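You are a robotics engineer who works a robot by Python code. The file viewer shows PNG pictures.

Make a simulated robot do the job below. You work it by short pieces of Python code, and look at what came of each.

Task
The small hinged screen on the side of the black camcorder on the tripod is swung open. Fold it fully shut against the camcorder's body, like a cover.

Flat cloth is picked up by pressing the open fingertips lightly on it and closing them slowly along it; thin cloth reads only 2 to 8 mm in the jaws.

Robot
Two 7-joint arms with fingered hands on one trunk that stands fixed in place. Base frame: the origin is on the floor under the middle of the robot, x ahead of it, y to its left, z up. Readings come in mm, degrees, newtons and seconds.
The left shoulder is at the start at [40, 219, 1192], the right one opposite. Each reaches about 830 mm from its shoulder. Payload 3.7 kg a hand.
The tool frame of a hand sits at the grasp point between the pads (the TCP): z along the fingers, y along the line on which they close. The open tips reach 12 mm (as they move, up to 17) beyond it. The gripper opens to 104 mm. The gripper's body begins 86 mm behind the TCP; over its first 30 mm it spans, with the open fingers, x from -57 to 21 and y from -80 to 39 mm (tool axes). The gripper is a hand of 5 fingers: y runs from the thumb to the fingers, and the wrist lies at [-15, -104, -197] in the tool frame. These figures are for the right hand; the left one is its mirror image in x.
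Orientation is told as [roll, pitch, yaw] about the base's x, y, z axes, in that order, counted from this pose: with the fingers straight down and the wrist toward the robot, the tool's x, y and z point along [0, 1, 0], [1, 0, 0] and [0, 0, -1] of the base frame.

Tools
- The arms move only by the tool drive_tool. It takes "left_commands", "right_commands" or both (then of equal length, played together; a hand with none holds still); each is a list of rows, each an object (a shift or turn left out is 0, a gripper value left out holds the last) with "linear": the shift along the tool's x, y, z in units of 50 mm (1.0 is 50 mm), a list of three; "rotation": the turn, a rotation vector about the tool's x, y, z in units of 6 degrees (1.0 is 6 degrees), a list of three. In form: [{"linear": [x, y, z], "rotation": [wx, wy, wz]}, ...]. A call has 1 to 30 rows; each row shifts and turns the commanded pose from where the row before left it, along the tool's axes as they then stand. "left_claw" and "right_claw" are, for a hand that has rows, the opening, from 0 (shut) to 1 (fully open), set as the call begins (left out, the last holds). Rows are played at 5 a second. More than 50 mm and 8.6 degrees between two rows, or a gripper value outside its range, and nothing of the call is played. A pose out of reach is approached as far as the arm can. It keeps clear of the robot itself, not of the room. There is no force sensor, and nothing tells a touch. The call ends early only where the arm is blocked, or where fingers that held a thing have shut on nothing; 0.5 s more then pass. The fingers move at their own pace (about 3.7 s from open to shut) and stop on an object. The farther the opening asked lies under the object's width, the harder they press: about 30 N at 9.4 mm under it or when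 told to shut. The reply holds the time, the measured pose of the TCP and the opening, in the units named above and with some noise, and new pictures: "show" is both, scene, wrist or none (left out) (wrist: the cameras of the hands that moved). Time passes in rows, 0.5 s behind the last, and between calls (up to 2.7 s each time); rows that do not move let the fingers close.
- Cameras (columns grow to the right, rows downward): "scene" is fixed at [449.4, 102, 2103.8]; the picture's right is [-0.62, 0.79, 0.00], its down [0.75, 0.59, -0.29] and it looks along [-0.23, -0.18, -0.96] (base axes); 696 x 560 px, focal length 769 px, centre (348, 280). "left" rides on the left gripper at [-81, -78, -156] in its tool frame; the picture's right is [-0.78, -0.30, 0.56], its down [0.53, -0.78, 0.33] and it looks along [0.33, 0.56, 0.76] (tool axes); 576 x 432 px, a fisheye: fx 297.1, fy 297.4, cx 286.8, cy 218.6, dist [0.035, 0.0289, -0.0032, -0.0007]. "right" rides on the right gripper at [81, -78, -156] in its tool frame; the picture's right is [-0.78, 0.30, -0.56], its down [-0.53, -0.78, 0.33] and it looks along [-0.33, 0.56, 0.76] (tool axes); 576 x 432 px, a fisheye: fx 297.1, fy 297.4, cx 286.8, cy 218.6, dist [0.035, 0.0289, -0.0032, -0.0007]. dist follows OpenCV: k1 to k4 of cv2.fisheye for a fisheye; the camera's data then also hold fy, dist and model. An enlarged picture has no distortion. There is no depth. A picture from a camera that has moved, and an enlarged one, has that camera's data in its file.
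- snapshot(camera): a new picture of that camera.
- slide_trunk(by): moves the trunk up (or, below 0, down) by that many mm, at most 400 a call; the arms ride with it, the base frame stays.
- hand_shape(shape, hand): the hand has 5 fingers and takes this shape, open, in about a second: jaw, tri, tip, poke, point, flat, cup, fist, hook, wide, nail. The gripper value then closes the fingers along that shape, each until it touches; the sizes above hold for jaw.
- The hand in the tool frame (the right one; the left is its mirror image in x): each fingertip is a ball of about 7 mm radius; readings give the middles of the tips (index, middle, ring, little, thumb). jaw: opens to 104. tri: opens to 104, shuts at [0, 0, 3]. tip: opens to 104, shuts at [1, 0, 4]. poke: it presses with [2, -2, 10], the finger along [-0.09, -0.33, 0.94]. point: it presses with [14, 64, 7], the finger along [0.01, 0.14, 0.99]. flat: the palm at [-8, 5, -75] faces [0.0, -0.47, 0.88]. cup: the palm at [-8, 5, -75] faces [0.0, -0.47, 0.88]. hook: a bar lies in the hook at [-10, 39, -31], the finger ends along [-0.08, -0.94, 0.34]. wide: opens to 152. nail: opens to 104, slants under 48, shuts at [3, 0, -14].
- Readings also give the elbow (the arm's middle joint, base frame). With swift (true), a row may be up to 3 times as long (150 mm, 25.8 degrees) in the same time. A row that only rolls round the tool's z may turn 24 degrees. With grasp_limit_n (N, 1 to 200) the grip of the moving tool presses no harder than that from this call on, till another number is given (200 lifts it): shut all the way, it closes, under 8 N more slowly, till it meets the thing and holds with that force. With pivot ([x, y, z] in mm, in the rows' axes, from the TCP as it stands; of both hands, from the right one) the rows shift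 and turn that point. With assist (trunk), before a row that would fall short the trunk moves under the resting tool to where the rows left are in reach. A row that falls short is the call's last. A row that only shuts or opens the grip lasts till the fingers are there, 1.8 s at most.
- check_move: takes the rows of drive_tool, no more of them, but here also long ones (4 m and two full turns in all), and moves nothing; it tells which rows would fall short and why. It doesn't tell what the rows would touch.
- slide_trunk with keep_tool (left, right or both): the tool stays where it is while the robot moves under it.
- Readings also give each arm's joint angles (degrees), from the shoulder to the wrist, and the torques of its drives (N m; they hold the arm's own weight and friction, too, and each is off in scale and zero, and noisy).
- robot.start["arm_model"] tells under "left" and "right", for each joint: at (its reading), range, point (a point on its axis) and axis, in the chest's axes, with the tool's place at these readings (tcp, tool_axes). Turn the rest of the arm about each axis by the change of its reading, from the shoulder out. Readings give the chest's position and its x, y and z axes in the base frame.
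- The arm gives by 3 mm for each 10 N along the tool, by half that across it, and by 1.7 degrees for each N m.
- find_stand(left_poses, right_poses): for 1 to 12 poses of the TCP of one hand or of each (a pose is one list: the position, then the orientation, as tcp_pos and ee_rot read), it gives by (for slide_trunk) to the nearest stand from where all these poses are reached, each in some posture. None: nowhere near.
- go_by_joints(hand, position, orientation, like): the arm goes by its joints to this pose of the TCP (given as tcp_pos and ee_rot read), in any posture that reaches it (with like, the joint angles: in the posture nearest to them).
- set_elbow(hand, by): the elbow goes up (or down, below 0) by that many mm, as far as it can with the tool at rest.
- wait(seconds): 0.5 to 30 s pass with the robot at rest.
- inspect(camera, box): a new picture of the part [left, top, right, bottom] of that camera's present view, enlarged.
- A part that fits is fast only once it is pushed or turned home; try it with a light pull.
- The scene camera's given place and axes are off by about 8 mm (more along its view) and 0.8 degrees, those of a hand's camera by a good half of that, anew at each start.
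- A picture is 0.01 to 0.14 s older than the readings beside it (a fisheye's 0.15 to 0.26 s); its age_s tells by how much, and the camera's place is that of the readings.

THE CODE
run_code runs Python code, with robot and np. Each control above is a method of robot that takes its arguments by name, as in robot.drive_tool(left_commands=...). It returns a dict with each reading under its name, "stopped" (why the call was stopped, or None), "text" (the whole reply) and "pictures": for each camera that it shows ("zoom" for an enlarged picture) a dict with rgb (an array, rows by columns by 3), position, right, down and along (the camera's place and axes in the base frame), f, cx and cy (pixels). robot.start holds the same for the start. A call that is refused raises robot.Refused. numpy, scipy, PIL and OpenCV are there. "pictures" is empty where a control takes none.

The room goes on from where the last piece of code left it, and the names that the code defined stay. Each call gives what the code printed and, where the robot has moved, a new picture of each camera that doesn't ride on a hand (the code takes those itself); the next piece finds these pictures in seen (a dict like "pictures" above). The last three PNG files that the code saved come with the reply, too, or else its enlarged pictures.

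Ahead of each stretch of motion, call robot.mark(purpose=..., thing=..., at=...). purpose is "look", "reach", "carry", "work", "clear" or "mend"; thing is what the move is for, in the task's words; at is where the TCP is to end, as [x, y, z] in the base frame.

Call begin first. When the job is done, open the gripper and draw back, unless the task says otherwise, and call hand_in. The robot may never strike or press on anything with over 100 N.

Request:
begin()

```text
The code runs in /workdir/runs/start0.
t: 0.0
left_tcp_pos: [336.0, 135.0, 1477.3]
left_ee_rot: [-0.1, 0.2, 0.0]
left_finger_gap: 103.9
left_shape: jaw
left_fingertips: [[-6.9, 57.8, 3.0], [10.8, 58.7, 3.6], [27.7, 59.7, 0.1], [43.3, 56.6, -19.1], [0.1, -59.2, 2.2]]
left_joint angles: [155.3, 25.7, -84.0, 69.8, -70.7, 115.2, -130.2]
left_joint torques: [6.42, -0.96, 2.07, -3.3, -0.48, -0.52, 0.06]
left_elbow: [160.6, 339.0, 1462.0]
right_tcp_pos: [397.5, -154.8, 1478.4]
right_ee_rot: [0.0, 0.1, 0.1]
right_finger_gap: 103.9
right_shape: jaw
right_fingertips: [[6.1, 57.8, 3.6], [-10.9, 58.4, 4.2], [-27.9, 59.3, 0.3], [-42.8, 56.9, -18.3], [0.0, -58.4, 2.1]]
right_joint angles: [151.9, 23.7, -88.8, 60.5, -74.9, 110.7, -140.2]
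right_joint torques: [10.76, -1.44, 3.52, -1.8, -0.34, -0.56, -0.03]
right_elbow: [181.5, -329.1, 1456.1]
trunk travel left (down, up): [-429.0, 42.0]
chest position: [0.4, 0.1, 1192.4]
chest axes: [[1.0, 0.0, -0.0012], [0.0, 1.0, 0.0], [0.0012, 0.0, 1.0]]
at 0 s; pictures: scene
```

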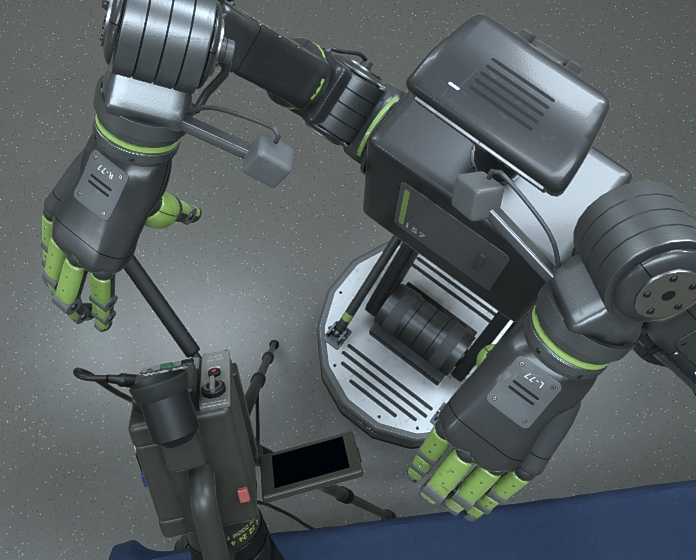

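```python
from PIL import Image
import json
print(robot.start.keys())
for k,v in robot.start.items():
    if k not in('pictures','text'): print(k,v)
def save(p,name):
    Image.fromarray(np.asarray(p['rgb']).astype(np.uint8)).save(name)
def info(p): print({k:v for k,v in p.items() if k!='rgb'})
P={}
P['s0']=robot.start['pictures']['scene']; info(P['s0'])
r=robot.inspect(camera='scene',box=[100,330,400,560]); P['z0']=r['pictures']['zoom']; info(P['z0']); save(P['z0'],'z0.png')
r=robot.snapshot(camera='left'); P['l0']=r['pictures']['left']; info(P['l0']); save(P['l0'],'l0.png')
r=robot.snapshot(camera='right'); P['r0']=r['pictures']['right']; info(P['r0']); save(P['r0'],'r0.png')
```

```text
dict_keys(['stopped', 'text', 't', 'left_tcp_pos', 'left_ee_rot', 'left_finger_gap', 'left_shape', 'left_fingertips', 'left_joint angles', 'left_joint torques', 'left_elbow', 'right_tcp_pos', 'right_ee_rot', 'right_finger_gap', 'right_shape', 'right_fingertips', 'right_joint angles', 'right_joint torques', 'right_elbow', 'trunk travel left (down, up)', 'chest position', 'chest axes', 'pictures', 'arm_model'])
stopped None
t 0.0
left_tcp_pos [336.0, 135.0, 1477.3]
left_ee_rot [-0.1, 0.2, 0.0]
left_finger_gap 103.9
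left_shape jaw
left_fingertips [[-6.9, 57.8, 3.0], [10.8, 58.7, 3.6], [27.7, 59.7, 0.1], [43.3, 56.6, -19.1], [0.1, -59.2, 2.2]]
left_joint angles [155.3, 25.7, -84.0, 69.8, -70.7, 115.2, -130.2]
left_joint torques [6.42, -0.96, 2.07, -3.3, -0.48, -0.52, 0.06]
left_elbow [160.6, 339.0, 1462.0]
right_tcp_pos [397.5, -154.8, 1478.4]
right_ee_rot [0.0, 0.1, 0.1]
right_finger_gap 103.9
right_shape jaw
right_fingertips [[6.1, 57.8, 3.6], [-10.9, 58.4, 4.2], [-27.9, 59.3, 0.3], [-42.8, 56.9, -18.3], [0.0, -58.4, 2.1]]
right_joint angles [151.9, 23.7, -88.8, 60.5, -74.9, 110.7, -140.2]
right_joint torques [10.76, -1.44, 3.52, -1.8, -0.34, -0.56, -0.03]
right_elbow [181.5, -329.1, 1456.1]
trunk travel left (down, up) [-429.0, 42.0]
chest position [0.4, 0.1, 1192.4]
chest axes [[1.0, 0.0, -0.0012], [0.0, 1.0, 0.0], [0.0012, 0.0, 1.0]]
arm_model {'left': {'at': [155.33, 25.65, -84.04, 69.77, -70.69, 115.16, -130.15], 'range': [[-66.0, 170.0], [-23.0, 147.0], [-147.0, 147.0], [2.0, 144.0], [-164.0, 164.0], [-115.0, 115.0], [-172.0, 172.0]], 'point': [[38.6, 150.6, 0.6], [38.6, 219.2, 0.6], [74.3, 260.4, 78.6], [159.3, 338.5, 269.3], [185.4, 288.1, 346.4], [227.1, 150.4, 484.1], [260.2, 150.4, 440.2]], 'axis': [[0.0, -1.0, 0.0], [-0.9092, 0.0, 0.4163], [-0.3753, -0.4329, -0.8196], [0.923, -0.0936, -0.3732], [-0.2094, 0.6916, -0.6913], [0.6099, 0.645, 0.4605], [-0.6028, 0.0003, 0.7979]], 'slides': [False, False, False, False, False, False, False], 'tcp': [331.8, 135.3, 287.0], 'tool_axes': [[0.0, 1.0, -0.0004], [1.0, 0.0, 0.0013], [0.0013, -0.0004, -1.0]]}, 'right': {'at': [151.89, 23.7, -88.84, 60.47, -74.94, 110.68, -140.22], 'range': [[-66.0, 170.0], [-23.0, 147.0], [-147.0, 147.0], [2.0, 144.0], [-164.0, 164.0], [-115.0, 115.0], [-172.0, 172.0]], 'point': [[38.6, -150.6, 0.6], [38.6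, -219.1, 0.6], [79.5, -257.4, 77.5], [178.5, -328.3, 264.3], [218.2, -288.2, 341.8], [290.0, -169.0, 484.2], [323.2, -169.0, 440.3]], 'axis': [[0.0, -1.0, 0.0], [0.8826, 0.0, -0.4701], [0.4304, -0.4019, 0.8082], [-0.8863, -0.0185, 0.4628], [0.361, 0.5986, 0.7152], [-0.5105, 0.7686, -0.3856], [0.6027, 0.0, -0.798]], 'slides': [False, False, False, False, False, False, False], 'tcp': [394.7, -154.0, 287.0], 'tool_axes': [[0.0, 1.0, 0.0001], [1.0, 0.0, 0.0011], [0.0011, 0.0001, -1.0]]}}
{'position': array([ 449.4,  102. , 2103.8]), 'right': array([-0.6186,  0.7857,  0.    ]), 'down': array([ 0.7523,  0.5923, -0.2884]), 'along': array([-0.2266, -0.1784, -0.9575]), 'f': 769.3, 'cx': 348.0, 'cy': 280.0, 'age_s': 0.022}
{'position': array([ 449.4,  102. , 2103.8]), 'right': array([-0.6186,  0.7857,  0.    ]), 'down': array([ 0.7523,  0.5923, -0.2884]), 'along': array([-0.2266, -0.1784, -0.9575]), 'f': 1784.8, 'cx': 575.4, 'cy': -89.6, 'age_s': 0.022}
{'position': array([ 257.9,   53.9, 1632.6]), 'right': array([-0.2969, -0.7764, -0.556 ]), 'down': array([-0.7782,  0.5341, -0.3304]), 'along': array([ 0.5535,  0.3346, -0.7627]), 'f': 297.1, 'cx': 286.8, 'cy': 218.6, 'fy': 297.4, 'dist': array([ 0.035 ,  0.0289, -0.0032, -0.0007]), 'model': 'fisheye', 'age_s': 0.229}
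{'position': array([ 321.6,  -71.9, 1633. ]), 'right': array([ 0.2959, -0.7764,  0.5565]), 'down': array([-0.7776, -0.5342, -0.3318]), 'along': array([ 0.5548, -0.3345, -0.7617]), 'f': 297.1, 'cx': 286.8, 'cy': 218.6, 'fy': 297.4, 'dist': array([ 0.035 ,  0.0289, -0.0032, -0.0007]), 'model': 'fisheye', 'age_s': 0.202}
at 0 s; pictures: z0.png, l0.png, r0.png
```

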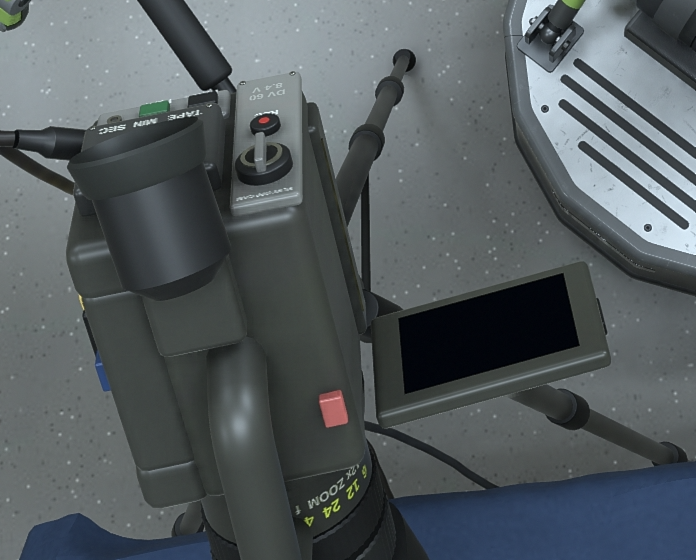

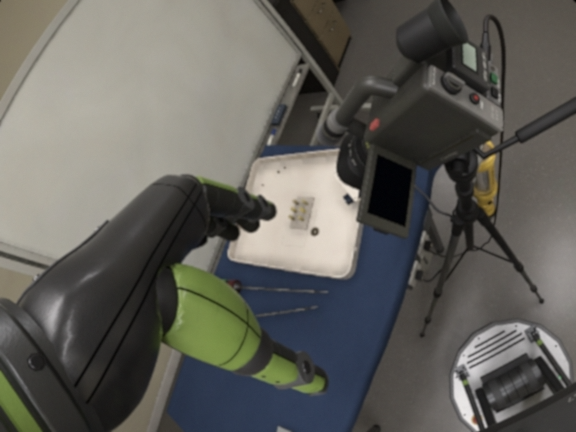

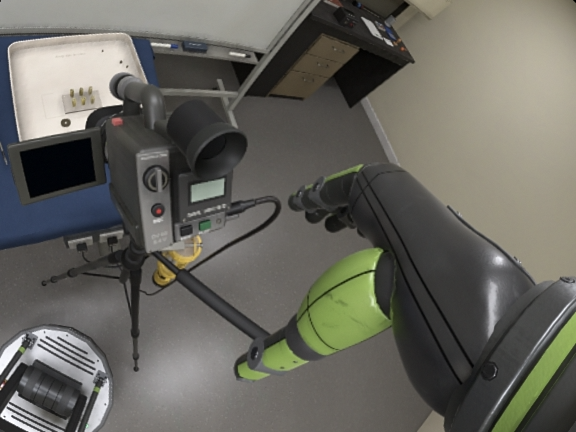

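```python
r=robot.inspect(camera='scene',box=[225,390,385,520]); P['zs']=r['pictures']['zoom']; info(P['zs']); save(P['zs'],'zs.png')
r=robot.inspect(camera='left',box=[330,110,490,250]); P['zl']=r['pictures']['zoom']; info(P['zl']); save(P['zl'],'zl.png')
r=robot.inspect(camera='right',box=[0,100,160,230]); P['zr']=r['pictures']['zoom']; info(P['zr']); save(P['zr'],'zr.png')
print([P[k]['rgb'].shape for k in ('zs','zl','zr')])
```

```text
{'position': array([ 449.4,  102. , 2103.8]), 'right': array([-0.6186,  0.7857,  0.    ]), 'down': array([ 0.7523,  0.5923, -0.2884]), 'along': array([-0.2266, -0.1784, -0.9575]), 'f': 3313.9, 'cx': 533.2, 'cy': -473.8, 'age_s': 0.022}
{'position': array([ 257.9,   53.9, 1632.6]), 'right': array([-0.2969, -0.7764, -0.556 ]), 'down': array([-0.7782,  0.5341, -0.3304]), 'along': array([ 0.5535,  0.3346, -0.7627]), 'f': 845.9, 'cx': -124.5, 'cy': 422.7, 'age_s': 0.229}
{'position': array([ 321.6,  -71.9, 1633. ]), 'right': array([ 0.2959, -0.7764,  0.5565]), 'down': array([-0.7776, -0.5342, -0.3318]), 'along': array([ 0.5548, -0.3345, -0.7617]), 'f': 607.3, 'cx': 849.8, 'cy': 447.5, 'age_s': 0.202}
[(560, 696, 3), (576, 576, 3), (576, 576, 3)]
at 0 s; pictures: zs.png, zl.png, zr.png
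```

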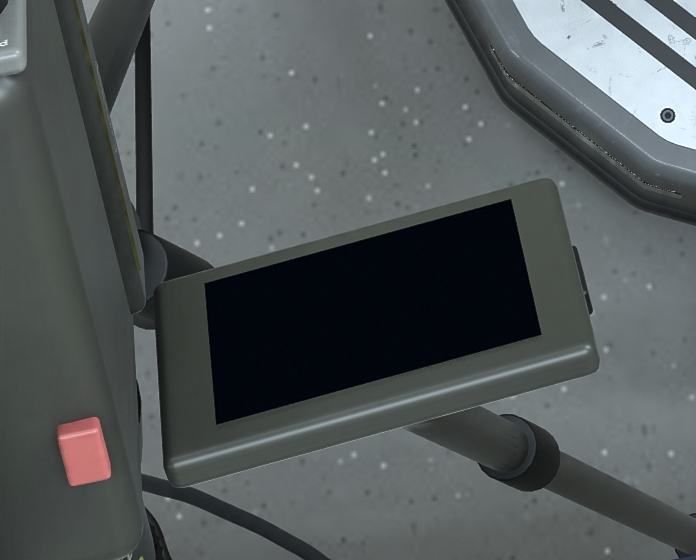

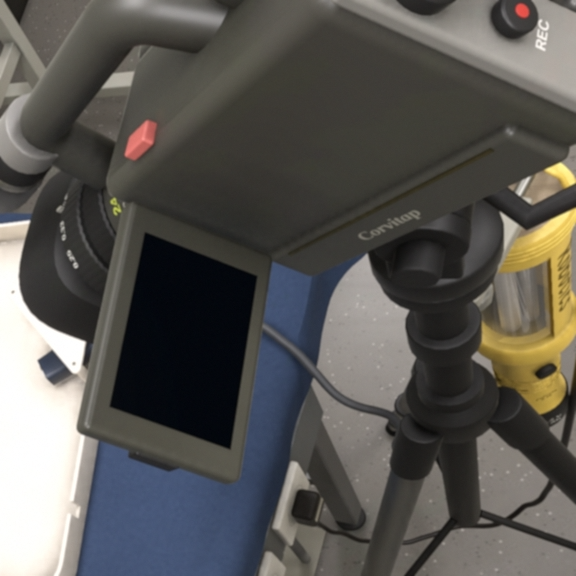

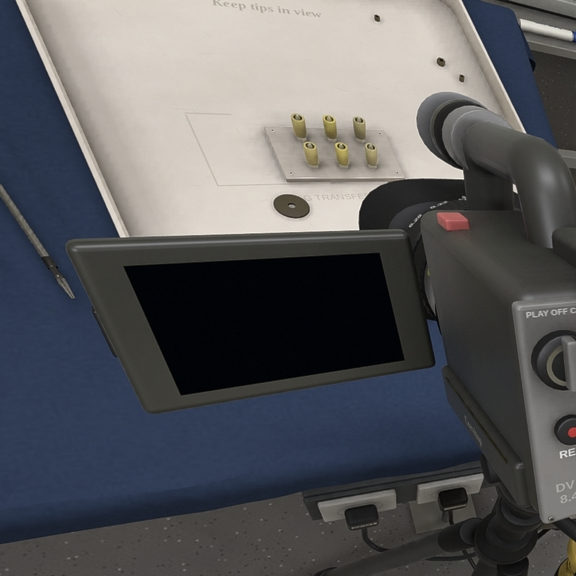

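```python
np.set_printoptions(precision=2,suppress=True)
import cv2
def ray(p,uv):
    if p.get('model')=='fisheye':
        K=np.array([[p['f'],0,p['cx']],[0,p['fy'],p['cy']],[0,0,1]])
        x,y=cv2.fisheye.undistortPoints(np.array([[uv]],float),K,np.array(p['dist'],float))[0,0]
    else:
        x=(uv[0]-p['cx'])/p['f']; y=(uv[1]-p['cy'])/p['f']
    d=x*np.array(p['right'])+y*np.array(p['down'])+np.array(p['along'])
    return np.array(p['position'],float),d/np.linalg.norm(d)
def proj(p,X):
    X=np.atleast_2d(X)-np.array(p['position'])
    c=np.stack([X@np.array(p['right']),X@np.array(p['down']),X@np.array(p['along'])],1)
    if p.get('model')=='fisheye':
        r=np.hypot(c[:,0],c[:,1]); th=np.arctan2(r,c[:,2]); k=p['dist']
        td=th*(1+k[0]*th**2+k[1]*th**4+k[2]*th**6+k[3]*th**8)
        return np.stack([p['f']*td*c[:,0]/r+p['cx'],p['fy']*td*c[:,1]/r+p['cy']],1)
    return np.stack([p['f']*c[:,0]/c[:,2]+p['cx'],p['f']*c[:,1]/c[:,2]+p['cy']],1)
def tri(obs):
    A=np.zeros((3,3));b=np.zeros(3);R=[]
    for k,uv in obs.items():
        o,d=ray(P[k],uv);M=np.eye(3)-np.outer(d,d);A+=M;b+=M@o;R.append((o,M))
    X=np.linalg.solve(A,b)
    return X,[round(float(np.linalg.norm(M@(X-o))),1) for o,M in R]
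obs={'ht':dict(zs=(216,424),zl=(146,233),zr=(379,253)),
'hb':dict(zs=(205,283),zl=(257,276),zr=(405,360)),
'ob':dict(zs=(511,199),zl=(230,448),zr=(182,395)),
'ot':dict(zs=(541,334),zl=(110,406),zr=(124,266)),
'red':dict(zs=(82,453),zl=(139,138),zr=(452,217))}
C={}
for k,o in obs.items():
    C[k],e=tri(o);print(k,C[k],e, tri({a:o[a] for a in('zl','zr')}))
for a,b in [('ht','ot'),('hb','ob'),('hb','ht'),('ob','ot')]:
    d=C[b]-C[a];print(a,b,np.linalg.norm(d),d/np.linalg.norm(d))
r=robot.inspect(camera='scene',box=[110,330,290,560]); P['zs2']=r['pictures']['zoom'];  save(P['zs2'],'zs2.png')
r=robot.inspect(camera='left',box=[340,20,520,200]); P['zl2']=r['pictures']['zoom']; save(P['zl2'],'zl2.png')
r=robot.inspect(camera='right',box=[80,90,260,270]); P['zr2']=r['pictures']['zoom']; save(P['zr2'],'zr2.png')
```

```text
ht [ 473.23   40.12 1344.27] [7.0, 4.5, 4.1] (array([ 472.09,   43.54, 1343.39]), [2.5, 2.5])
hb [ 451.75   14.32 1306.06] [7.1, 4.5, 4.4] (array([ 450.53,   17.72, 1305.29]), [2.6, 2.6])
ob [ 391.5    58.88 1313.03] [7.2, 5.3, 3.5] (array([ 390.82,   62.97, 1309.11]), [2.4, 2.4])
ot [ 413.05   84.46 1350.97] [7.0, 5.3, 3.1] (array([ 412.95,   89.  , 1346.85]), [2.2, 2.2])
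red [ 495.02   23.49 1367.29] [6.9, 4.1, 4.4] (array([ 492.79,   26.61, 1368.01]), [2.3, 2.3])
ht ot 75.04666728830985 [-0.8   0.59  0.09]
hb ob 75.26139326537287 [-0.8   0.59  0.09]
hb ht 50.86851116021298 [0.42 0.51 0.75]
ob ot 50.58253709809894 [0.43 0.51 0.75]
at 0 s; pictures: zs2.png, zl2.png, zr2.png
```

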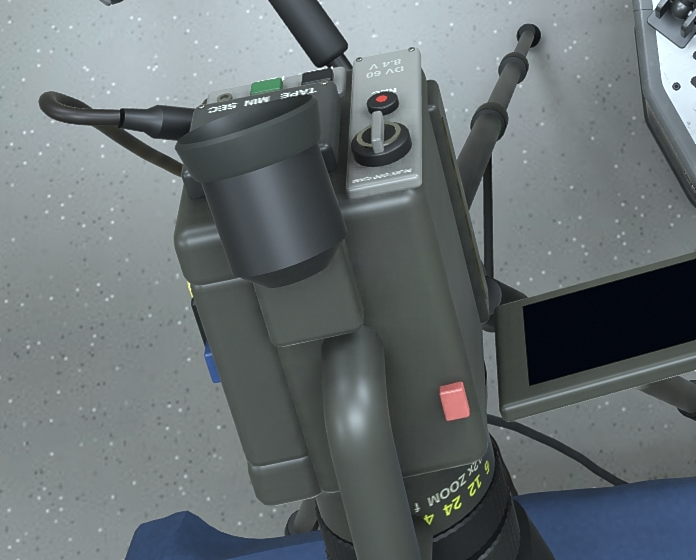

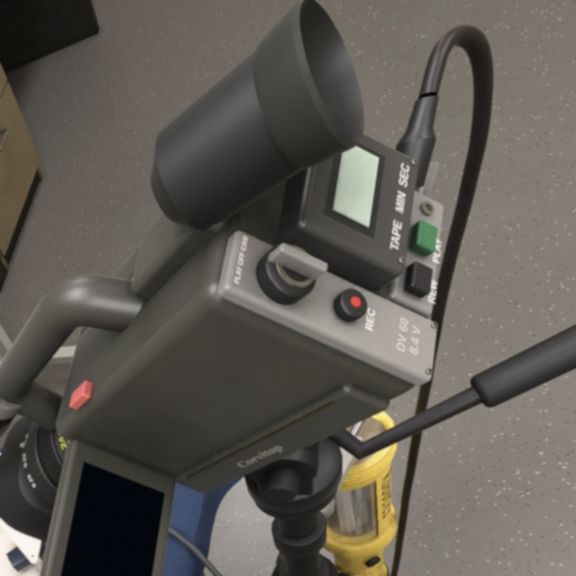

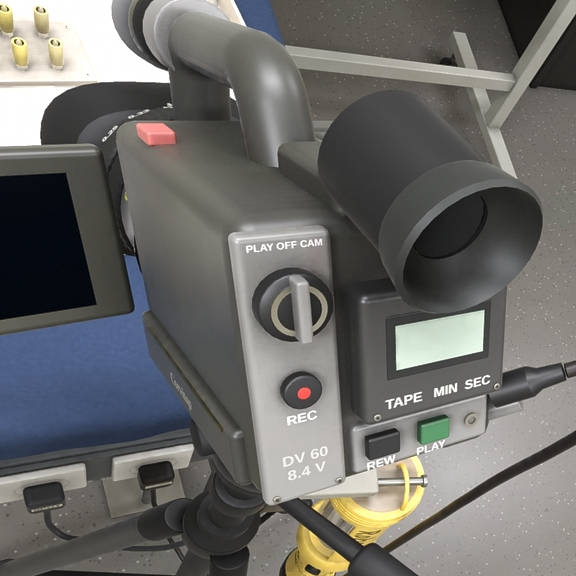

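```python
def gam(p,name,g=0.6):
    a=np.asarray(p['rgb']).astype(float)/255
    Image.fromarray((255*a**g).astype(np.uint8)).save(name)
r=robot.inspect(camera='scene',box=[200,420,316,514]); P['zs3']=r['pictures']['zoom'];  gam(P['zs3'],'zs3.png')
r=robot.inspect(camera='left',box=[355,105,440,190]); P['zl3']=r['pictures']['zoom']; gam(P['zl3'],'zl3.png')
r=robot.inspect(camera='right',box=[65,112,155,202]); P['zr3']=r['pictures']['zoom']; gam(P['zr3'],'zr3.png')
```

```text
at 0 s; pictures: zs3.png, zl3.png, zr3.png
```

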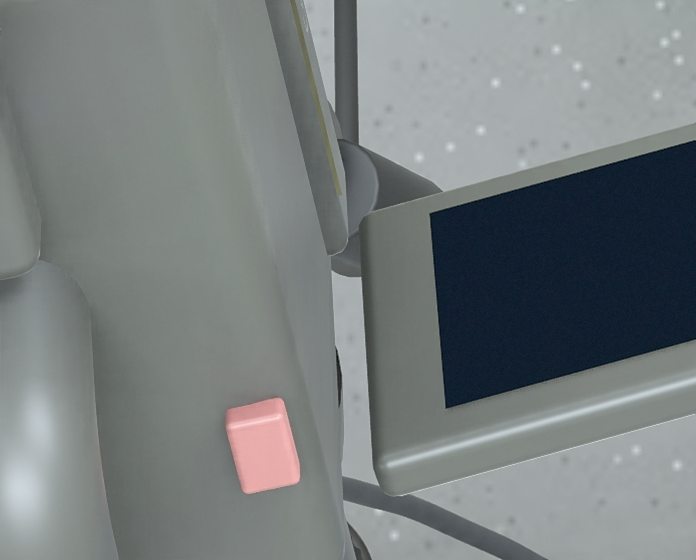

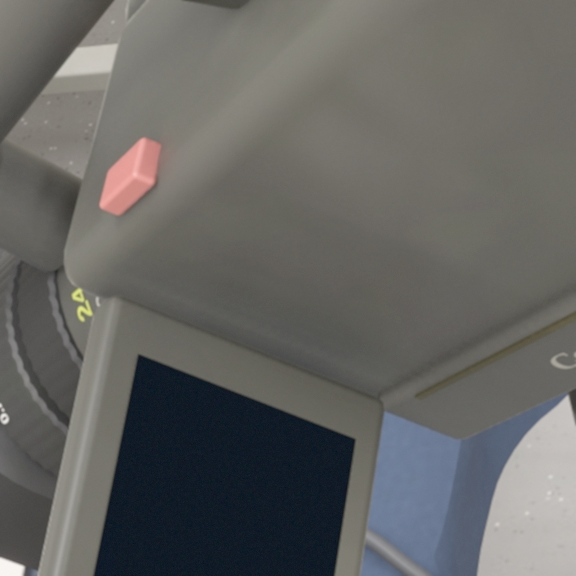

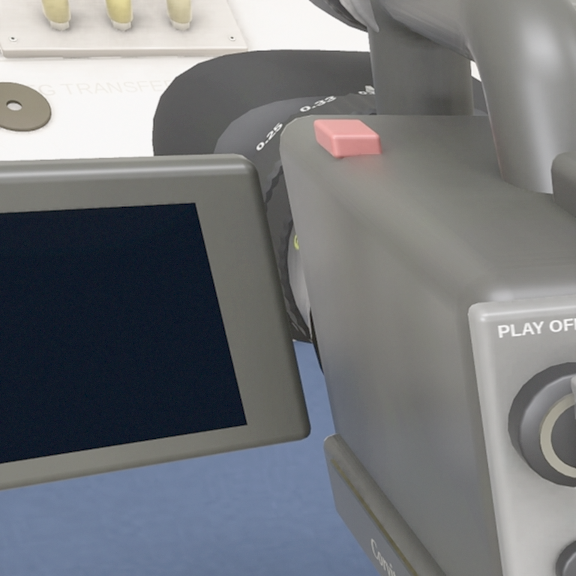

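```python
from scipy.optimize import least_squares
from scipy.spatial.transform import Rotation as Rot, Slerp
obs={'ht':dict(zs3=(445.5,408),zl3=(138.5,355),zr3=(195.5,203)),
'hb':dict(zs3=(430,213),zl3=(355,439),zr3=(247,425)),
'ob':dict(zs=(511,199),zl=(230,448),zr=(182,395)),
'ot':dict(zs=(541,334),zl=(110,406),zr=(124,266)),
'red':dict(zs3=(264,455),zl3=(123,176),zr3=(346,128)),
'rec':dict(zs2=(381,99),zl2=(356,301),zr2=(304,393)),
'sc1':dict(zs2=(412,48),zl2=(429,371),zr2=(277,499)),
'sc2':dict(zs2=(360,59),zl2=(434,324),zr2=(340,480)),
'yf':dict(zs3=(339,194),zl3=(417,396)),
'yb':dict(zl=(494,150),zr2=(223,434)),
'lcd1':dict(zl2=(334,212),zr2=(395,325)),
'lcd2':dict(zl2=(369,227),zr2=(396,370)),
'lcd3':dict(zl2=(380,157),zr2=(483,351)),
}
def adj(p,e):
    q=dict(p);R=Rot.from_rotvec(np.radians(e[3:6])).as_matrix()
    q['position']=np.array(p['position'])+e[:3]
    for a in('right','down','along'): q[a]=R@np.array(p[a])
    return q
names=list(obs)
X0=np.array([tri(obs[k])[0] for k in names])
cid=lambda k:{'s':0,'l':1,'r':2}[k[1] if k[0]=='z' else k[0]]
def res(v):
    E=v[:18].reshape(3,6);X=v[18:].reshape(-1,3);out=[]
    for i,n in enumerate(names):
        for k,uv in obs[n].items():
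            out+=list((proj(adj(P[k],E[cid(k)]),X[i])[0]-uv)/1.2)
    out+=list(E[0,:3]/6)+list(E[0,3:]/0.5)
    for j in(1,2): out+=list(E[j,:3]/2.8)+list(E[j,3:]/0.28)
    return np.array(out)
sol=least_squares(res,np.r_[np.zeros(18),X0.ravel()])
E=sol.x[:18].reshape(3,6);X=dict(zip(names,sol.x[18:].reshape(-1,3)))
print(E,sol.cost); print(sol.fun)
cov=np.linalg.inv(sol.jac.T@sol.jac);print(np.sqrt(np.diag(cov))[18:21])
nrm=lambda v:np.array(v,float)/np.linalg.norm(v)
U=nrm(X['ht']-X['hb']+X['ot']-X['ob']);L=nrm(np.cross([0,0,1],U));F=np.cross(L,U)
print(F,L,U)
B=np.stack([F,L,U],1);O=(X['ht']+X['hb'])/2
for n in names: print(n,X[n],(X[n]-O)@B)
A={k:adj(P[k],E[cid(k)]) for k in P if k!='z0'}
```

```text
[[-3.06  4.02  1.11  0.33  0.23 -0.09]
 [ 2.19 -0.44 -0.33 -0.03 -0.19  0.04]
 [-1.52 -0.44  0.08  0.    0.18 -0.01]] 5.866117283731366
[ 0.44  0.31  0.48 -0.43 -0.01  0.02  0.62 -0.02 -0.11 -0.13  0.61  0.05
 -0.54  0.15  0.21  0.27 -0.5  -0.05 -0.44  0.2   0.36  0.13 -0.47 -0.03
  0.05 -0.04 -0.44 -0.22 -0.02  0.46  0.1  -0.64 -0.17  0.56  0.48 -0.44
 -0.18  0.14 -0.22 -0.32 -0.24  0.42 -0.47 -0.4  -0.16  0.15 -0.25 -0.11
 -0.15 -0.14 -0.18  0.14  0.65  0.48  0.11 -0.95 -0.69 -0.5  -0.15  0.73
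  0.18  0.13  0.04 -0.2   0.14  0.1   0.03 -0.16 -0.51  0.67  0.18  0.67
  0.45 -0.19  0.78 -0.16 -0.12 -0.12 -0.68  0.15 -0.54 -0.16  0.03  0.
  0.65 -0.03]
[2.97 2.27 4.58]
[ 0.48  0.56 -0.67] [-0.76  0.65  0.  ] [0.43 0.51 0.74]
ht [ 469.89   42.46 1347.87] [ 0.03 -0.03 25.01]
hb [ 448.07   16.92 1310.81] [ -0.03   0.03 -25.01]
ob [ 389.09   61.31 1315.21] [ -6.28  73.72 -24.72]
ot [ 410.73   86.82 1352.3 ] [-6.34 73.77 25.22]
red [ 491.89   26.65 1369.68] [-12.95 -27.02  42.67]
rec [ 421.78  -64.88 1398.9 ] [-117.96  -32.99  -12.88]
sc1 [ 397.85  -76.18 1367.25] [-114.61  -22.09  -52.53]
sc2 [ 413.95  -89.82 1367.35] [-114.64  -43.19  -52.42]
yf [ 455.37    1.18 1299.45] [  2.21 -15.74 -38.3 ]
yb [ 411.01  -50.3  1360.94] [-89.43 -15.33 -38.27]
lcd1 [ 449.63  -75.73 1415.81] [-122.02  -61.22    6.24]
lcd2 [ 442.24  -83.85 1405.02] [-122.93  -60.86   -9.13]
lcd3 [ 467.   -105.3  1405.33] [-123.35  -93.62   -9.09]
at 0 s; pictures: none, as the robot has not moved
```

```python
W=lambda c:O+np.asarray(c,float)@B.T
Cc=lambda w:(np.asarray(w,float)-O)@B
th0=np.radians(85.1)
sv=lambda t:np.array([-np.cos(t),np.sin(t),0]); nv=lambda t:np.array([np.sin(t),np.cos(t),0])
def hit(p,uv,pt,n):
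    o,d=ray(p,uv);o=Cc(o);d=d@B;n=np.array(n,float)
    return o+d*((np.array(pt)-o)@n)/(d@n)
def sc(c): return np.array([c@sv(th0),c@nv(th0),c[2]])
for k,uv in [('zs3',(361,230)),('zs3',(375,470)),('zs3',(500,176)),('zs',(575,255)),('zr3',(308,420)),('zr3',(150,464)),('zl3',(378,460)),('zl',(160,461)),('zr',(110,335))]:
    print(k,uv,sc(hit(A[k],uv,[0,0,0],nv(th0))))
for k,uv in [('zs3',(550,454)),('zr3',(120,154)),('zl3',(72,430))]:
    print(k,uv,sc(hit(A[k],uv,[0,0,31],[0,0,1])))
# body side
for k,uv in [('zs3',(331,258)),('zs3',(335,340)),('zr3',(335,432)),('zr3',(320,360))]:
    print(k,uv,hit(A[k],uv,[8,0,0],[1,0,0]))
for k,uv in [('zs3',(266,0)),('zs3',(327,252)),('zr3',(340,440)),('zr3',(445,574)),('zl3',(384,395)),('zl3',(574,290))]:
    print(k,uv,hit(A[k],uv,[0,0,-33],[0,0,1]))
def boxedges(c0,ax,lo,hi):
    import itertools
    pts={i:c0+sum(ax[j]*(lo[j],hi[j])[i[j]] for j in range(3)) for i in itertools.product((0,1),repeat=3)}
    return [(pts[a],pts[b]) for a in pts for b in pts if a<b and sum(x!=y for x,y in zip(a,b))==1]
def overlay(p,edgesets,name,g=0.7):
    im=(255*(np.asarray(p['rgb'])/255.)**g).astype(np.uint8).copy()
    for ed,col in edgesets:
        for a,b in ed:
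            uv=proj(p,W(np.linspace(a,b,8)))
            cv2.polylines(im,[np.round(uv*16).astype(np.int32)],False,col,1,cv2.LINE_AA,4)
    Image.fromarray(im).save(name)
ez=np.array([0,0,1.])
scr=boxedges(np.zeros(3),[sv(th0),nv(th0),ez],[-13,0.3,-31],[85,10.3,31])
body=boxedges(np.zeros(3),np.eye(3),[-112,-100,-58],[18,-18.5,38])
for k in('zs','zl','zr'): overlay(A[k],[(scr,(255,0,0)),(body,(0,255,0))],'o_'+k+'.png')
```

```text
zs3 (361, 230) [-12.15   0.   -25.69]
zs3 (375, 470) [-12.12  -0.    34.78]
zs3 (500, 176) [ 12.46   0.   -29.78]
zs (575, 255) [85.61  0.    1.76]
zr3 (308, 420) [-11.86   0.   -26.11]
zr3 (150, 464) [ 19.42   0.   -30.37]
zl3 (378, 460) [  2.73  -0.   -30.91]
zl (160, 461) [87.9   0.    2.31]
zr (110, 335) [84.4  -0.    1.62]
zs3 (550, 454) [14.13  9.54 31.  ]
zr3 (120, 154) [ 7.27 18.08 31.  ]
zl3 (72, 430) [14.66 11.23 31.  ]
zs3 (331, 258) [  8.   -18.52 -28.93]
zs3 (335, 340) [  8.   -18.51  -7.3 ]
zr3 (335, 432) [  8.   -17.9  -33.04]
zr3 (320, 360) [  8.   -17.78 -14.52]
zs3 (266, 0) [-43.51 -19.17 -33.  ]
zs3 (327, 252) [  9.72 -19.43 -33.  ]
zr3 (340, 440) [  2.79 -17.71 -33.  ]
zr3 (445, 574) [-71.41 -18.64 -33.  ]
zl3 (384, 395) [  5.61 -15.28 -33.  ]
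zl3 (574, 290) [-46.3 -16.6 -33. ]
at 0 s; pictures: o_zs.png, o_zl.png, o_zr.png
```

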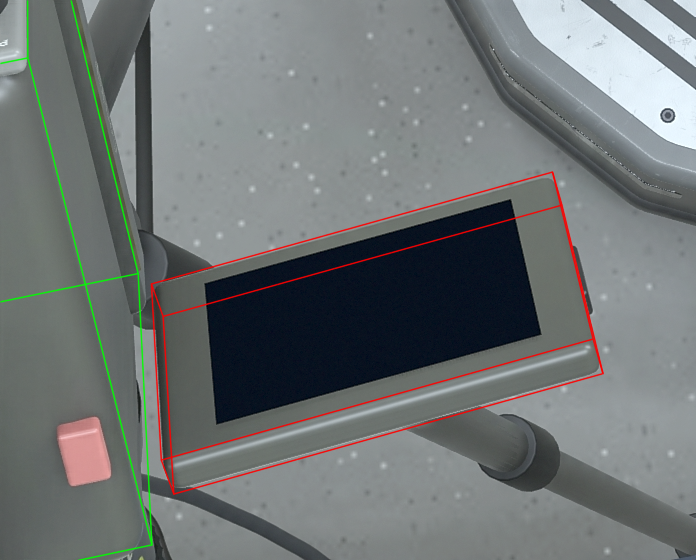

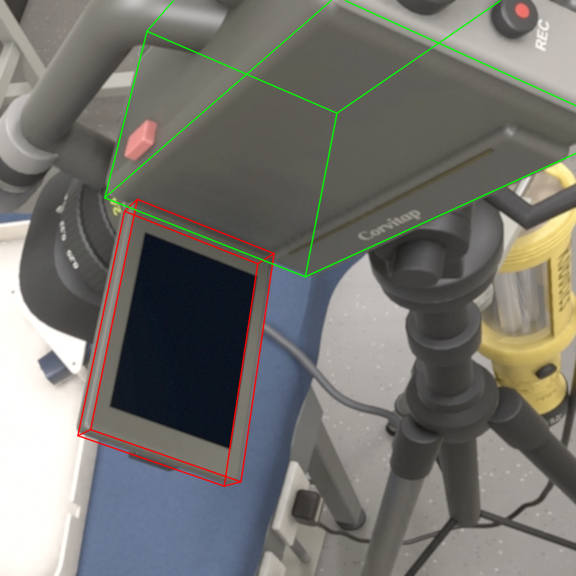

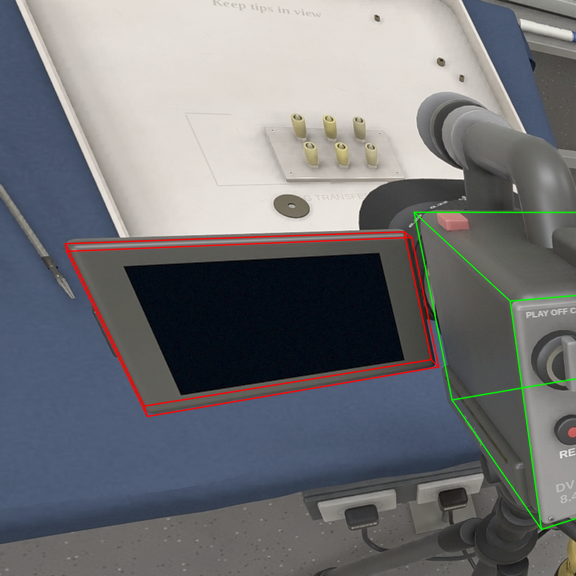

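```python
H=np.array([6.0,-12.0,0]); RAD=78.; UC=4.
def ball(t,extra=0.): return H+RAD*sv(t)+(5+7+extra)*nv(t)+UC*ez
def RofE(e): return Rot.from_euler('xyz',e,degrees=True).as_matrix()@np.array([[0,1,0],[1,0,0],[0,0,-1.]]).T
def EofR(R): return Rot.from_matrix(R@np.array([[0,1,0],[1,0,0],[0,0,-1.]])).as_euler('xyz',degrees=True)
R1=RofE([-70,0,-12]); tipT=np.array([-14,63,0.])
print('finger in cam frame',(R1@nrm([-.01,.14,.99]))@B)
pre=W(ball(th0,10))-R1@tipT; print(pre)
robot.mark(purpose='reach',thing='the camcorder\'s hinged screen',at=[float(v) for v in pre])
r=robot.hand_shape(shape='point',hand='left'); print(r['text'])
r2=robot.snapshot(camera='left'); P['l1']=r2['pictures']['left']; gam(P['l1'],'l1.png',0.8)
r2=robot.inspect(camera='scene',box=[380,300,640,560]); P['zs4']=r2['pictures']['zoom']; gam(P['zs4'],'zs4.png',0.8)
```

```text
finger in cam frame [-0.34 -0.57 -0.75]
[ 358.85  105.34 1304.9 ]
t: 1.6
left_tcp_pos: [336.3, 135.1, 1477.4]
left_ee_rot: [-0.1, 0.2, 0.0]
left_finger_gap: 0.3
left_shape: point
left_fingertips: [[-14.1, 61.4, 0.7], [8.4, -7.8, -54.8], [24.9, -9.4, -60.1], [38.0, -9.8, -61.8], [-19.3, 32.6, -27.1]]
left_joint angles: [155.3, 25.6, -84.1, 69.7, -70.7, 115.2, -130.2]
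left_joint torques: [6.76, -1.04, 2.07, -3.54, -0.48, -0.46, 0.03]
left_elbow: [159.7, 336.7, 1461.3]
right_tcp_pos: [397.8, -154.6, 1478.4]
right_ee_rot: [0.0, 0.1, 0.1]
right_finger_gap: 103.9
right_shape: jaw
right_fingertips: [[6.1, 57.8, 3.6], [-10.9, 58.4, 4.2], [-27.9, 59.3, 0.3], [-42.8, 56.9, -18.3], [0.0, -58.4, 2.1]]
right_joint angles: [151.9, 23.6, -88.9, 60.3, -74.9, 110.7, -140.3]
right_joint torques: [10.69, -1.41, 3.46, -1.85, -0.35, -0.55, 0.0]
right_elbow: [178.8, -326.5, 1452.8]
trunk travel left (down, up): [-429.0, 42.0]
chest position: [0.3, 0.1, 1192.4]
chest axes: [[1.0, 0.0, -0.0011], [0.0, 1.0, 0.0], [0.0011, 0.0, 1.0]]
at 2 s; pictures: scene, l1.png, zs4.png
```

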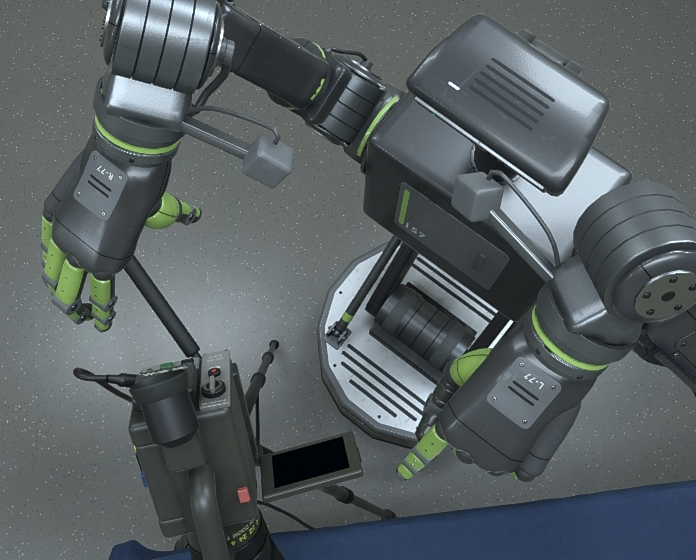

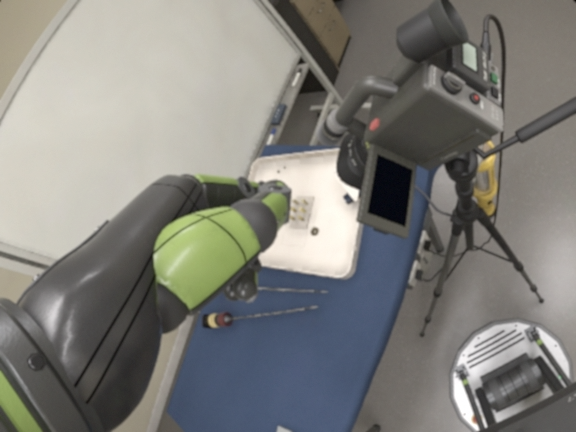

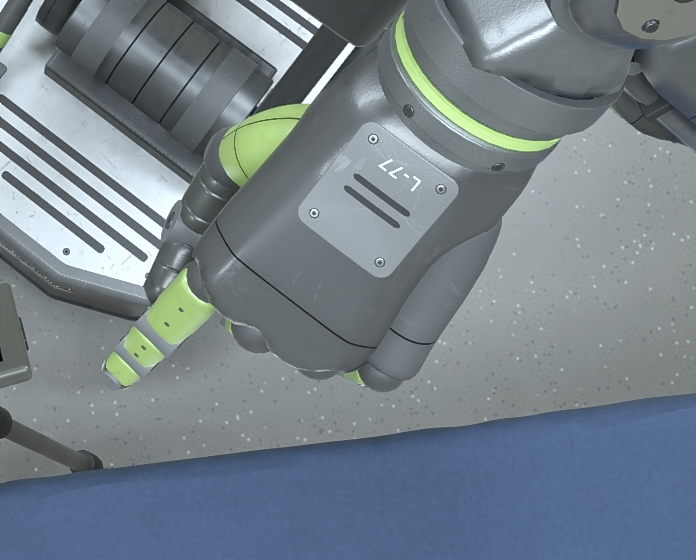

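```python
S=r
tipT=np.array([-14.1,61.4,0.7])
def pose(S,h='left'): return np.array(S[h+'_tcp_pos'],float),RofE(S[h+'_ee_rot'])
p0,R0=pose(S)
print('tip proj',proj(adj(P['zs4'],E[0]),p0+R0@tipT),proj(P['zs4'],p0+R0@tipT))
caps=[((-14.1,61.4,0.7),7,(-14,58.5,-20),8),((-14,58.5,-20),8,(-13,53,-45),9),((-13,53,-45),9,(-12,25,-85),11)]
thumb=[((-19.3,32.6,-27.1),8,(-18,5,-45),10),((-18,5,-45),10,(-12,-25,-70),14),((-12,-25,-70),14,(-8,-35,-110),19)]
rest=[((x,28,-35),10,(x,-8,-35),10) for x in(8,25,45)]+[((x,28,-35),10,(x,28,-85),12) for x in(8,25,45)]+[((-81,-78,-156),28,(15,-104,-197),45)]
def sph(cs): return np.array([np.r_[np.array(a)*(1-t)+np.array(b)*t,ra*(1-t)+rb*t] for a,ra,b,rb in cs for t in np.linspace(0,1,6)])
SP={'index':sph(caps),'thumb':sph(thumb),'rest':sph(rest)}
def dbox(c,lo,hi):
    q=np.maximum(np.array(lo)-c,c-np.array(hi));return np.linalg.norm(np.maximum(q,0),axis=1)+np.minimum(q.max(1),0)
def clear(p,R,t):
    out={}
    for k,s in SP.items():
        c=Cc(p+s[:,:3]@R.T);cs=(c-H)@np.stack([sv(t),nv(t),ez],1)
        out[k]=(round(float((dbox(cs,[0,-5,-31],[100,5,31])-s[:,3]).min()),1),round(float((dbox(c,[-125,-110,-60],[130,-15,100])-s[:,3]).min()),1))
    return out
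def rows(p,R,poses):
    out=[]
    for q,Q in poses:
        out.append(dict(linear=[float(v) for v in R.T@(q-p)/50],rotation=[float(v) for v in np.degrees(Rot.from_matrix(R.T@Q).as_rotvec())/6]));p,R=q,Q
    return out
R1=RofE([-72,0,-20])
print('finger',(R1@nrm([-.01,.14,.99]))@B)
c0=Cc(p0+R0@tipT);c3=ball(th0,11);print(c0,c3)
ctrl=[c0,np.array([-5,112,105.]),np.array([55,88,25.]),c3]
sl=Slerp([0,1],Rot.from_matrix([R0,R1]))
N=14;app=[]
v=np.minimum(1,np.minimum(np.arange(1,N+1)/3,np.arange(N,0,-1)/5));us=np.cumsum(v)/v.sum()
for u in us:
    u=min(u,1.)
    c=(1-u)**3*ctrl[0]+3*u*(1-u)**2*ctrl[1]+3*u*u*(1-u)*ctrl[2]+u**3*ctrl[3]
    R=sl(u).as_matrix();p=W(c)-R@tipT;app.append((p,R));print(round(u,2),c,p,clear(p,R,th0))
def pushpose(t,extra=0.):
    R=Rot.from_rotvec(U*(th0-t)*0.4).as_matrix()@R1
    return W(ball(t,extra))-R@tipT,R
psh=[]
for t in np.radians(np.linspace(85,0,10)):
    p,R=pushpose(t);psh.append((p,R));print(round(np.degrees(t)),p,EofR(R),(R@nrm([-.01,.14,.99]))@B@nv(t),clear(p,R,t),p+R@[15,-104,-197])
rw=rows(p0,R0,app+psh)
print(max(np.linalg.norm(x['linear'])*50 for x in rw),max(np.linalg.norm(x['rotation'])*6 for x in rw))
print(robot.check_move(left_commands=rw)['text'])
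```

```text
tip proj [[100.65 372.84]] [[126.74 373.92]]
finger [-0.42 -0.46 -0.78]
[-76.61 105.85 129.14] [22.25 67.68  4.  ]
0.03 [-70.14 106.33 126.79] [ 338.17  138.46 1471.18] {'index': (109.0, 117.3), 'thumb': (138.5, 136.5), 'rest': (150.4, 159.5)}
0.09 [-57.43 106.81 121.26] [ 341.79  144.27 1458.2 ] {'index': (98.0, 116.6), 'thumb': (127.5, 137.6), 'rest': (139.3, 160.0)}
0.18 [-39.19 106.42 111.12] [ 346.91  150.8  1437.76] {'index': (81.3, 114.9), 'thumb': (110.6, 138.0), 'rest': (122.6, 159.1)}
0.27 [-22.26 104.84  99.25] [ 351.57  154.84 1416.71] {'index': (65.0, 112.8), 'thumb': (93.9, 137.4), 'rest': (106.6, 156.9)}
0.36 [ -7.   102.23  86.17] [ 355.72  156.52 1395.71] {'index': (50.2, 110.2), 'thumb': (78.0, 136.2), 'rest': (92.0, 154.1)}
0.45 [ 6.22 98.73 72.38] [ 359.27  155.97 1375.4 ] {'index': (35.9, 106.7), 'thumb': (63.7, 134.5), 'rest': (78.3, 151.0)}
0.55 [17.04 94.49 58.42] [ 362.15  153.34 1356.41] {'index': (24.7, 102.5), 'thumb': (51.1, 132.0), 'rest': (66.9, 147.4)}
0.64 [25.09 89.68 44.79] [ 364.29  148.76 1339.4 ] {'index': (19.6, 97.7), 'thumb': (39.8, 128.6), 'rest': (58.8, 142.8)}
0.73 [30.   84.44 32.02] [ 365.61  142.38 1325.02] {'index': (20.2, 92.4), 'thumb': (31.8, 124.7), 'rest': (53.9, 137.4)}
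0.82 [31.4  78.93 20.62] [ 366.03  134.34 1313.93] {'index': (21.1, 86.9), 'thumb': (26.6, 120.2), 'rest': (51.1, 131.4)}
0.89 [29.76 74.42 12.83] [ 365.68  126.82 1307.85] {'index': (19.1, 82.4), 'thumb': (23.6, 116.4), 'rest': (49.2, 126.3)}
0.95 [26.8  71.03  7.94] [ 364.99  120.59 1305.15] {'index': (15.8, 79.0), 'thumb': (21.2, 113.4), 'rest': (46.6, 122.3)}
0.98 [23.95 68.79  5.2 ] [ 364.31  116.18 1304.31] {'index': (12.8, 76.8), 'thumb': (18.9, 111.4), 'rest': (44.1, 119.6)}
1.0 [22.25 67.68  4.  ] [ 363.91  113.9  1304.19] {'index': (11.0, 75.7), 'thumb': (17.6, 110.3), 'rest': (42.6, 118.2)}
85 [ 359.27  107.   1311.66] [-71.99   0.03 -19.97] -0.4599284515484665 {'index': (0.0, 74.7), 'thumb': (9.3, 109.4), 'rest': (32.8, 117.3)} [ 327.11  322.96 1358.35]
76 [ 351.59   97.08 1322.99] [-71.05   2.38 -17.15] -0.4994034813102843 {'index': (-0.0, 74.5), 'thumb': (11.3, 109.2), 'rest': (35.0, 118.7)} [ 310.64  309.81 1377.05]
66 [ 345.85   85.76 1334.15] [-69.99   4.68 -14.28] -0.5339975246779143 {'index': (-0.0, 72.2), 'thumb': (13.4, 106.6), 'rest': (37.3, 117.8)} [ 296.54  294.61 1395.78]
57 [ 342.16   73.27 1344.91] [-68.81   6.92 -11.36] -0.5633724721641054 {'index': (-0.0, 67.8), 'thumb': (15.6, 101.9), 'rest': (39.6, 114.6)} [ 284.95  277.64 1414.26]
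47 [ 340.61   59.9  1355.03] [-67.51   9.11  -8.37] -0.5872412238098546 {'index': (0.0, 61.4), 'thumb': (17.9, 95.0), 'rest': (41.9, 109.2)} [ 275.99  259.19 1432.22]
38 [ 341.21   45.95 1364.28] [-66.08  11.22  -5.32] -0.6053704951940696 {'index': (0.0, 53.3), 'thumb': (20.2, 86.2), 'rest': (44.1, 101.9)} [ 269.71  239.58 1449.4 ]
28 [ 343.93   31.72 1372.49] [-64.54  13.25  -2.19] -0.6175830974699069 {'index': (-0.0, 43.6), 'thumb': (22.4, 75.8), 'rest': (46.2, 92.8)} [ 266.11  219.14 1465.58]
19 [ 348.68   17.53 1379.47] [-62.86  15.2    1.02] -0.6237596691435506 {'index': (-0.0, 32.6), 'thumb': (24.7, 63.8), 'rest': (47.8, 82.1)} [ 265.13  198.22 1480.56]
9 [ 355.33    3.7  1385.09] [-61.06  17.05   4.33] -0.6238398426696593 {'index': (-0.0, 20.6), 'thumb': (26.9, 50.8), 'rest': (48.9, 70.3)} [ 266.66  177.16 1494.17]
0 [ 363.7    -9.48 1389.26] [-59.13  18.79   7.72] -0.6178228344616045 {'index': (-0.0, 8.0), 'thumb': (29.0, 37.0), 'rest': (49.5, 57.5)} [ 270.53  156.29 1506.26]
22.06254655699362 6.74849630704383
every row is in reach
left fingertips at the last pose, as now bent (base frame): [[424.0, -9.0, 1381.0], [353.0, 42.0, 1412.0], [346.0, 54.0, 1402.0], [342.0, 62.0, 1392.0], [400.0, 10.0, 1408.0]]
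at 2 s; pictures: scene
```

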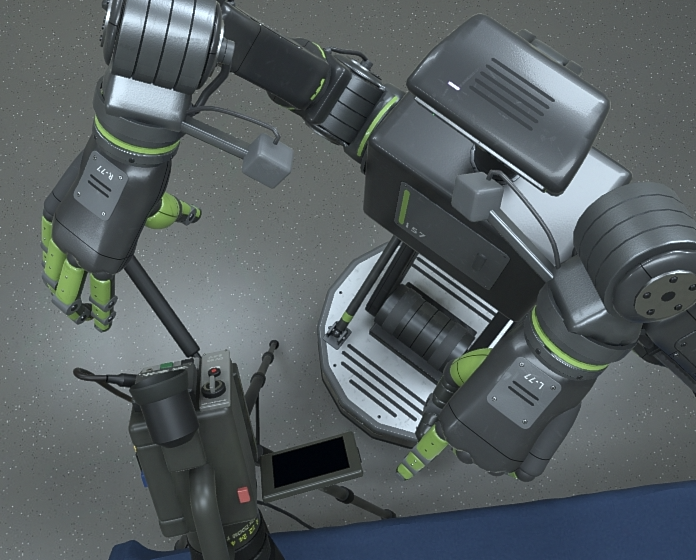

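```python
pR,RR=pose(S,'right')
tipsL=p0+np.array(S['left_fingertips'])@R0.T; tipsR=pR+np.array(S['right_fingertips'])@RR.T
tiles=[]
for name,cam,base,Xw,hw in [('zsa','scene','s0',tipsL[0],30),('zsb','scene','s0',tipsR[4],30),('zsc','scene','s0',tipsR[0],30),('zra','right','r0',tipsR[4],30),('zrb','right','r0',tipsR[0],30),('zla','left','l1',tipsL[4],30)]:
    uv=proj(P[base],Xw)[0]
    rr=robot.inspect(camera=cam,box=[int(uv[0]-hw),int(uv[1]-hw),int(uv[0]+hw),int(uv[1]+hw)]);P[name]=rr['pictures']['zoom']
    q=adj(P[name],E[cid(name)]);c=proj(q,Xw)[0];rad=7*q['f']/((Xw-q['position'])@q['along'])
    im=(255*(np.asarray(q['rgb'])/255.)**0.7).astype(np.uint8).copy()
    cv2.circle(im,tuple(int(v) for v in np.round(c)),int(round(rad)),(255,0,0),1)
    x0,y0=int(c[0])-150,int(c[1])-150
    print(name,c,rad,(x0,y0),im.shape)
    tiles.append(im[y0:y0+300,x0:x0+300])
Image.fromarray(np.vstack([np.hstack(tiles[:3]),np.hstack(tiles[3:])])).save('tips.png')
```

```text
zsa [237.37 281.17] 82.34054931037339 (87, 131) (560, 696, 3)
zsb [251.05 281.22] 74.84802999527588 (101, 131) (560, 696, 3)
zsc [238.94 278.45] 77.8938908155987 (88, 128) (560, 696, 3)
zra [310.36 247.43] 95.32128956135085 (160, 97) (576, 576, 3)
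zrb [295.11 274.35] 68.04236158624298 (145, 124) (576, 576, 3)
zla [294.43 320.35] 84.30289529993632 (144, 170) (576, 576, 3)
at 2 s; pictures: tips.png
```

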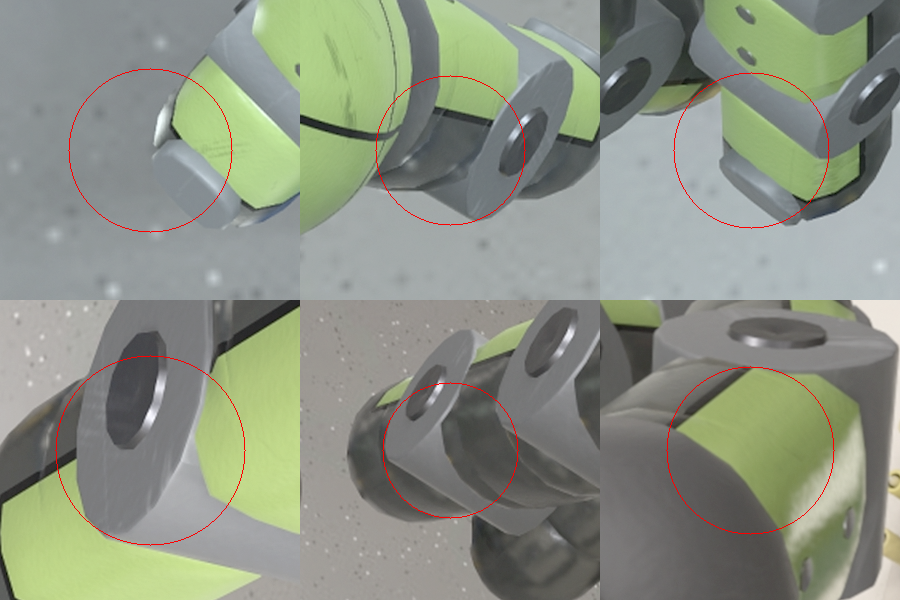

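```python
fix=[('zsa',tipsL[0],(307,284)),('zsc',tipsR[0],(281,273)),('zrb',tipsR[0],(259,276))]
def res2(v):
    E=v[:18].reshape(3,6);out=list(res(v))
    for k,Xw,uv in fix: out+=list((proj(adj(P[k],E[cid(k)]),Xw)[0]-uv)/10)
    return np.array(out)
sol2=least_squares(res2,sol.x)
E=sol2.x[:18].reshape(3,6);X=dict(zip(names,sol2.x[18:].reshape(-1,3)))
print(E,sol2.cost,sol2.fun[-6:])
cov=np.linalg.inv(sol2.jac.T@sol2.jac);print(np.sqrt(np.diag(B.T@cov[18:21,18:21]@B)))
print('shift',Cc((X['ht']+X['hb'])/2))
U=nrm(X['ht']-X['hb']+X['ot']-X['ob']);L=nrm(np.cross([0,0,1],U));F=np.cross(L,U)
B=np.stack([F,L,U],1);O=(X['ht']+X['hb'])/2;print(O,F,L,U)
for n in names: print(n,X[n],Cc(X[n]))
A={k:adj(P[k],E[cid(k)]) for k in P if k!='z0'}
```

```text
[[ 0.08  0.52 -1.71  0.28  0.26 -0.13]
 [ 5.03 -3.4  -0.9  -0.15 -0.31 -0.05]
 [ 0.94 -3.25  0.11 -0.09  0.09 -0.07]] 9.46609512137427 [-0.98 -0.05  0.24  0.39  0.31  0.17]
[1.88 0.87 1.63]
shift [-1.76 -4.41  0.09]
[ 461.54   25.88 1330.59] [ 0.48  0.56 -0.67] [-0.76  0.65  0.  ] [0.43 0.51 0.74]
ht [ 472.4    38.61 1349.02] [ 0.03 -0.03 24.9 ]
hb [ 450.67   13.15 1312.15] [ -0.03   0.03 -24.9 ]
ob [ 391.98   57.39 1316.45] [ -6.12  73.4  -24.62]
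ot [ 413.53   82.82 1353.35] [-6.18 73.46 25.11]
red [ 494.28   22.89 1370.75] [-12.92 -26.88  42.48]
rec [ 424.45  -68.21 1399.59] [-117.26  -32.71  -13.08]
sc1 [ 400.6   -79.49 1368.03] [-113.9   -21.85  -52.61]
sc2 [ 416.63  -93.1  1368.21] [-114.    -42.87  -52.47]
yf [ 457.9    -2.51 1300.98] [  2.09 -15.62 -38.04]
yb [ 413.71  -53.69 1361.87] [-88.9  -15.11 -38.29]
lcd1 [ 452.12  -79.01 1416.61] [-121.5   -60.78    6.04]
lcd2 [ 444.75  -87.12 1405.85] [-122.39  -60.42   -9.28]
lcd3 [ 469.41 -108.55 1406.26] [-122.92  -93.09   -9.22]
at 2 s; pictures: none, as the robot has not moved
```

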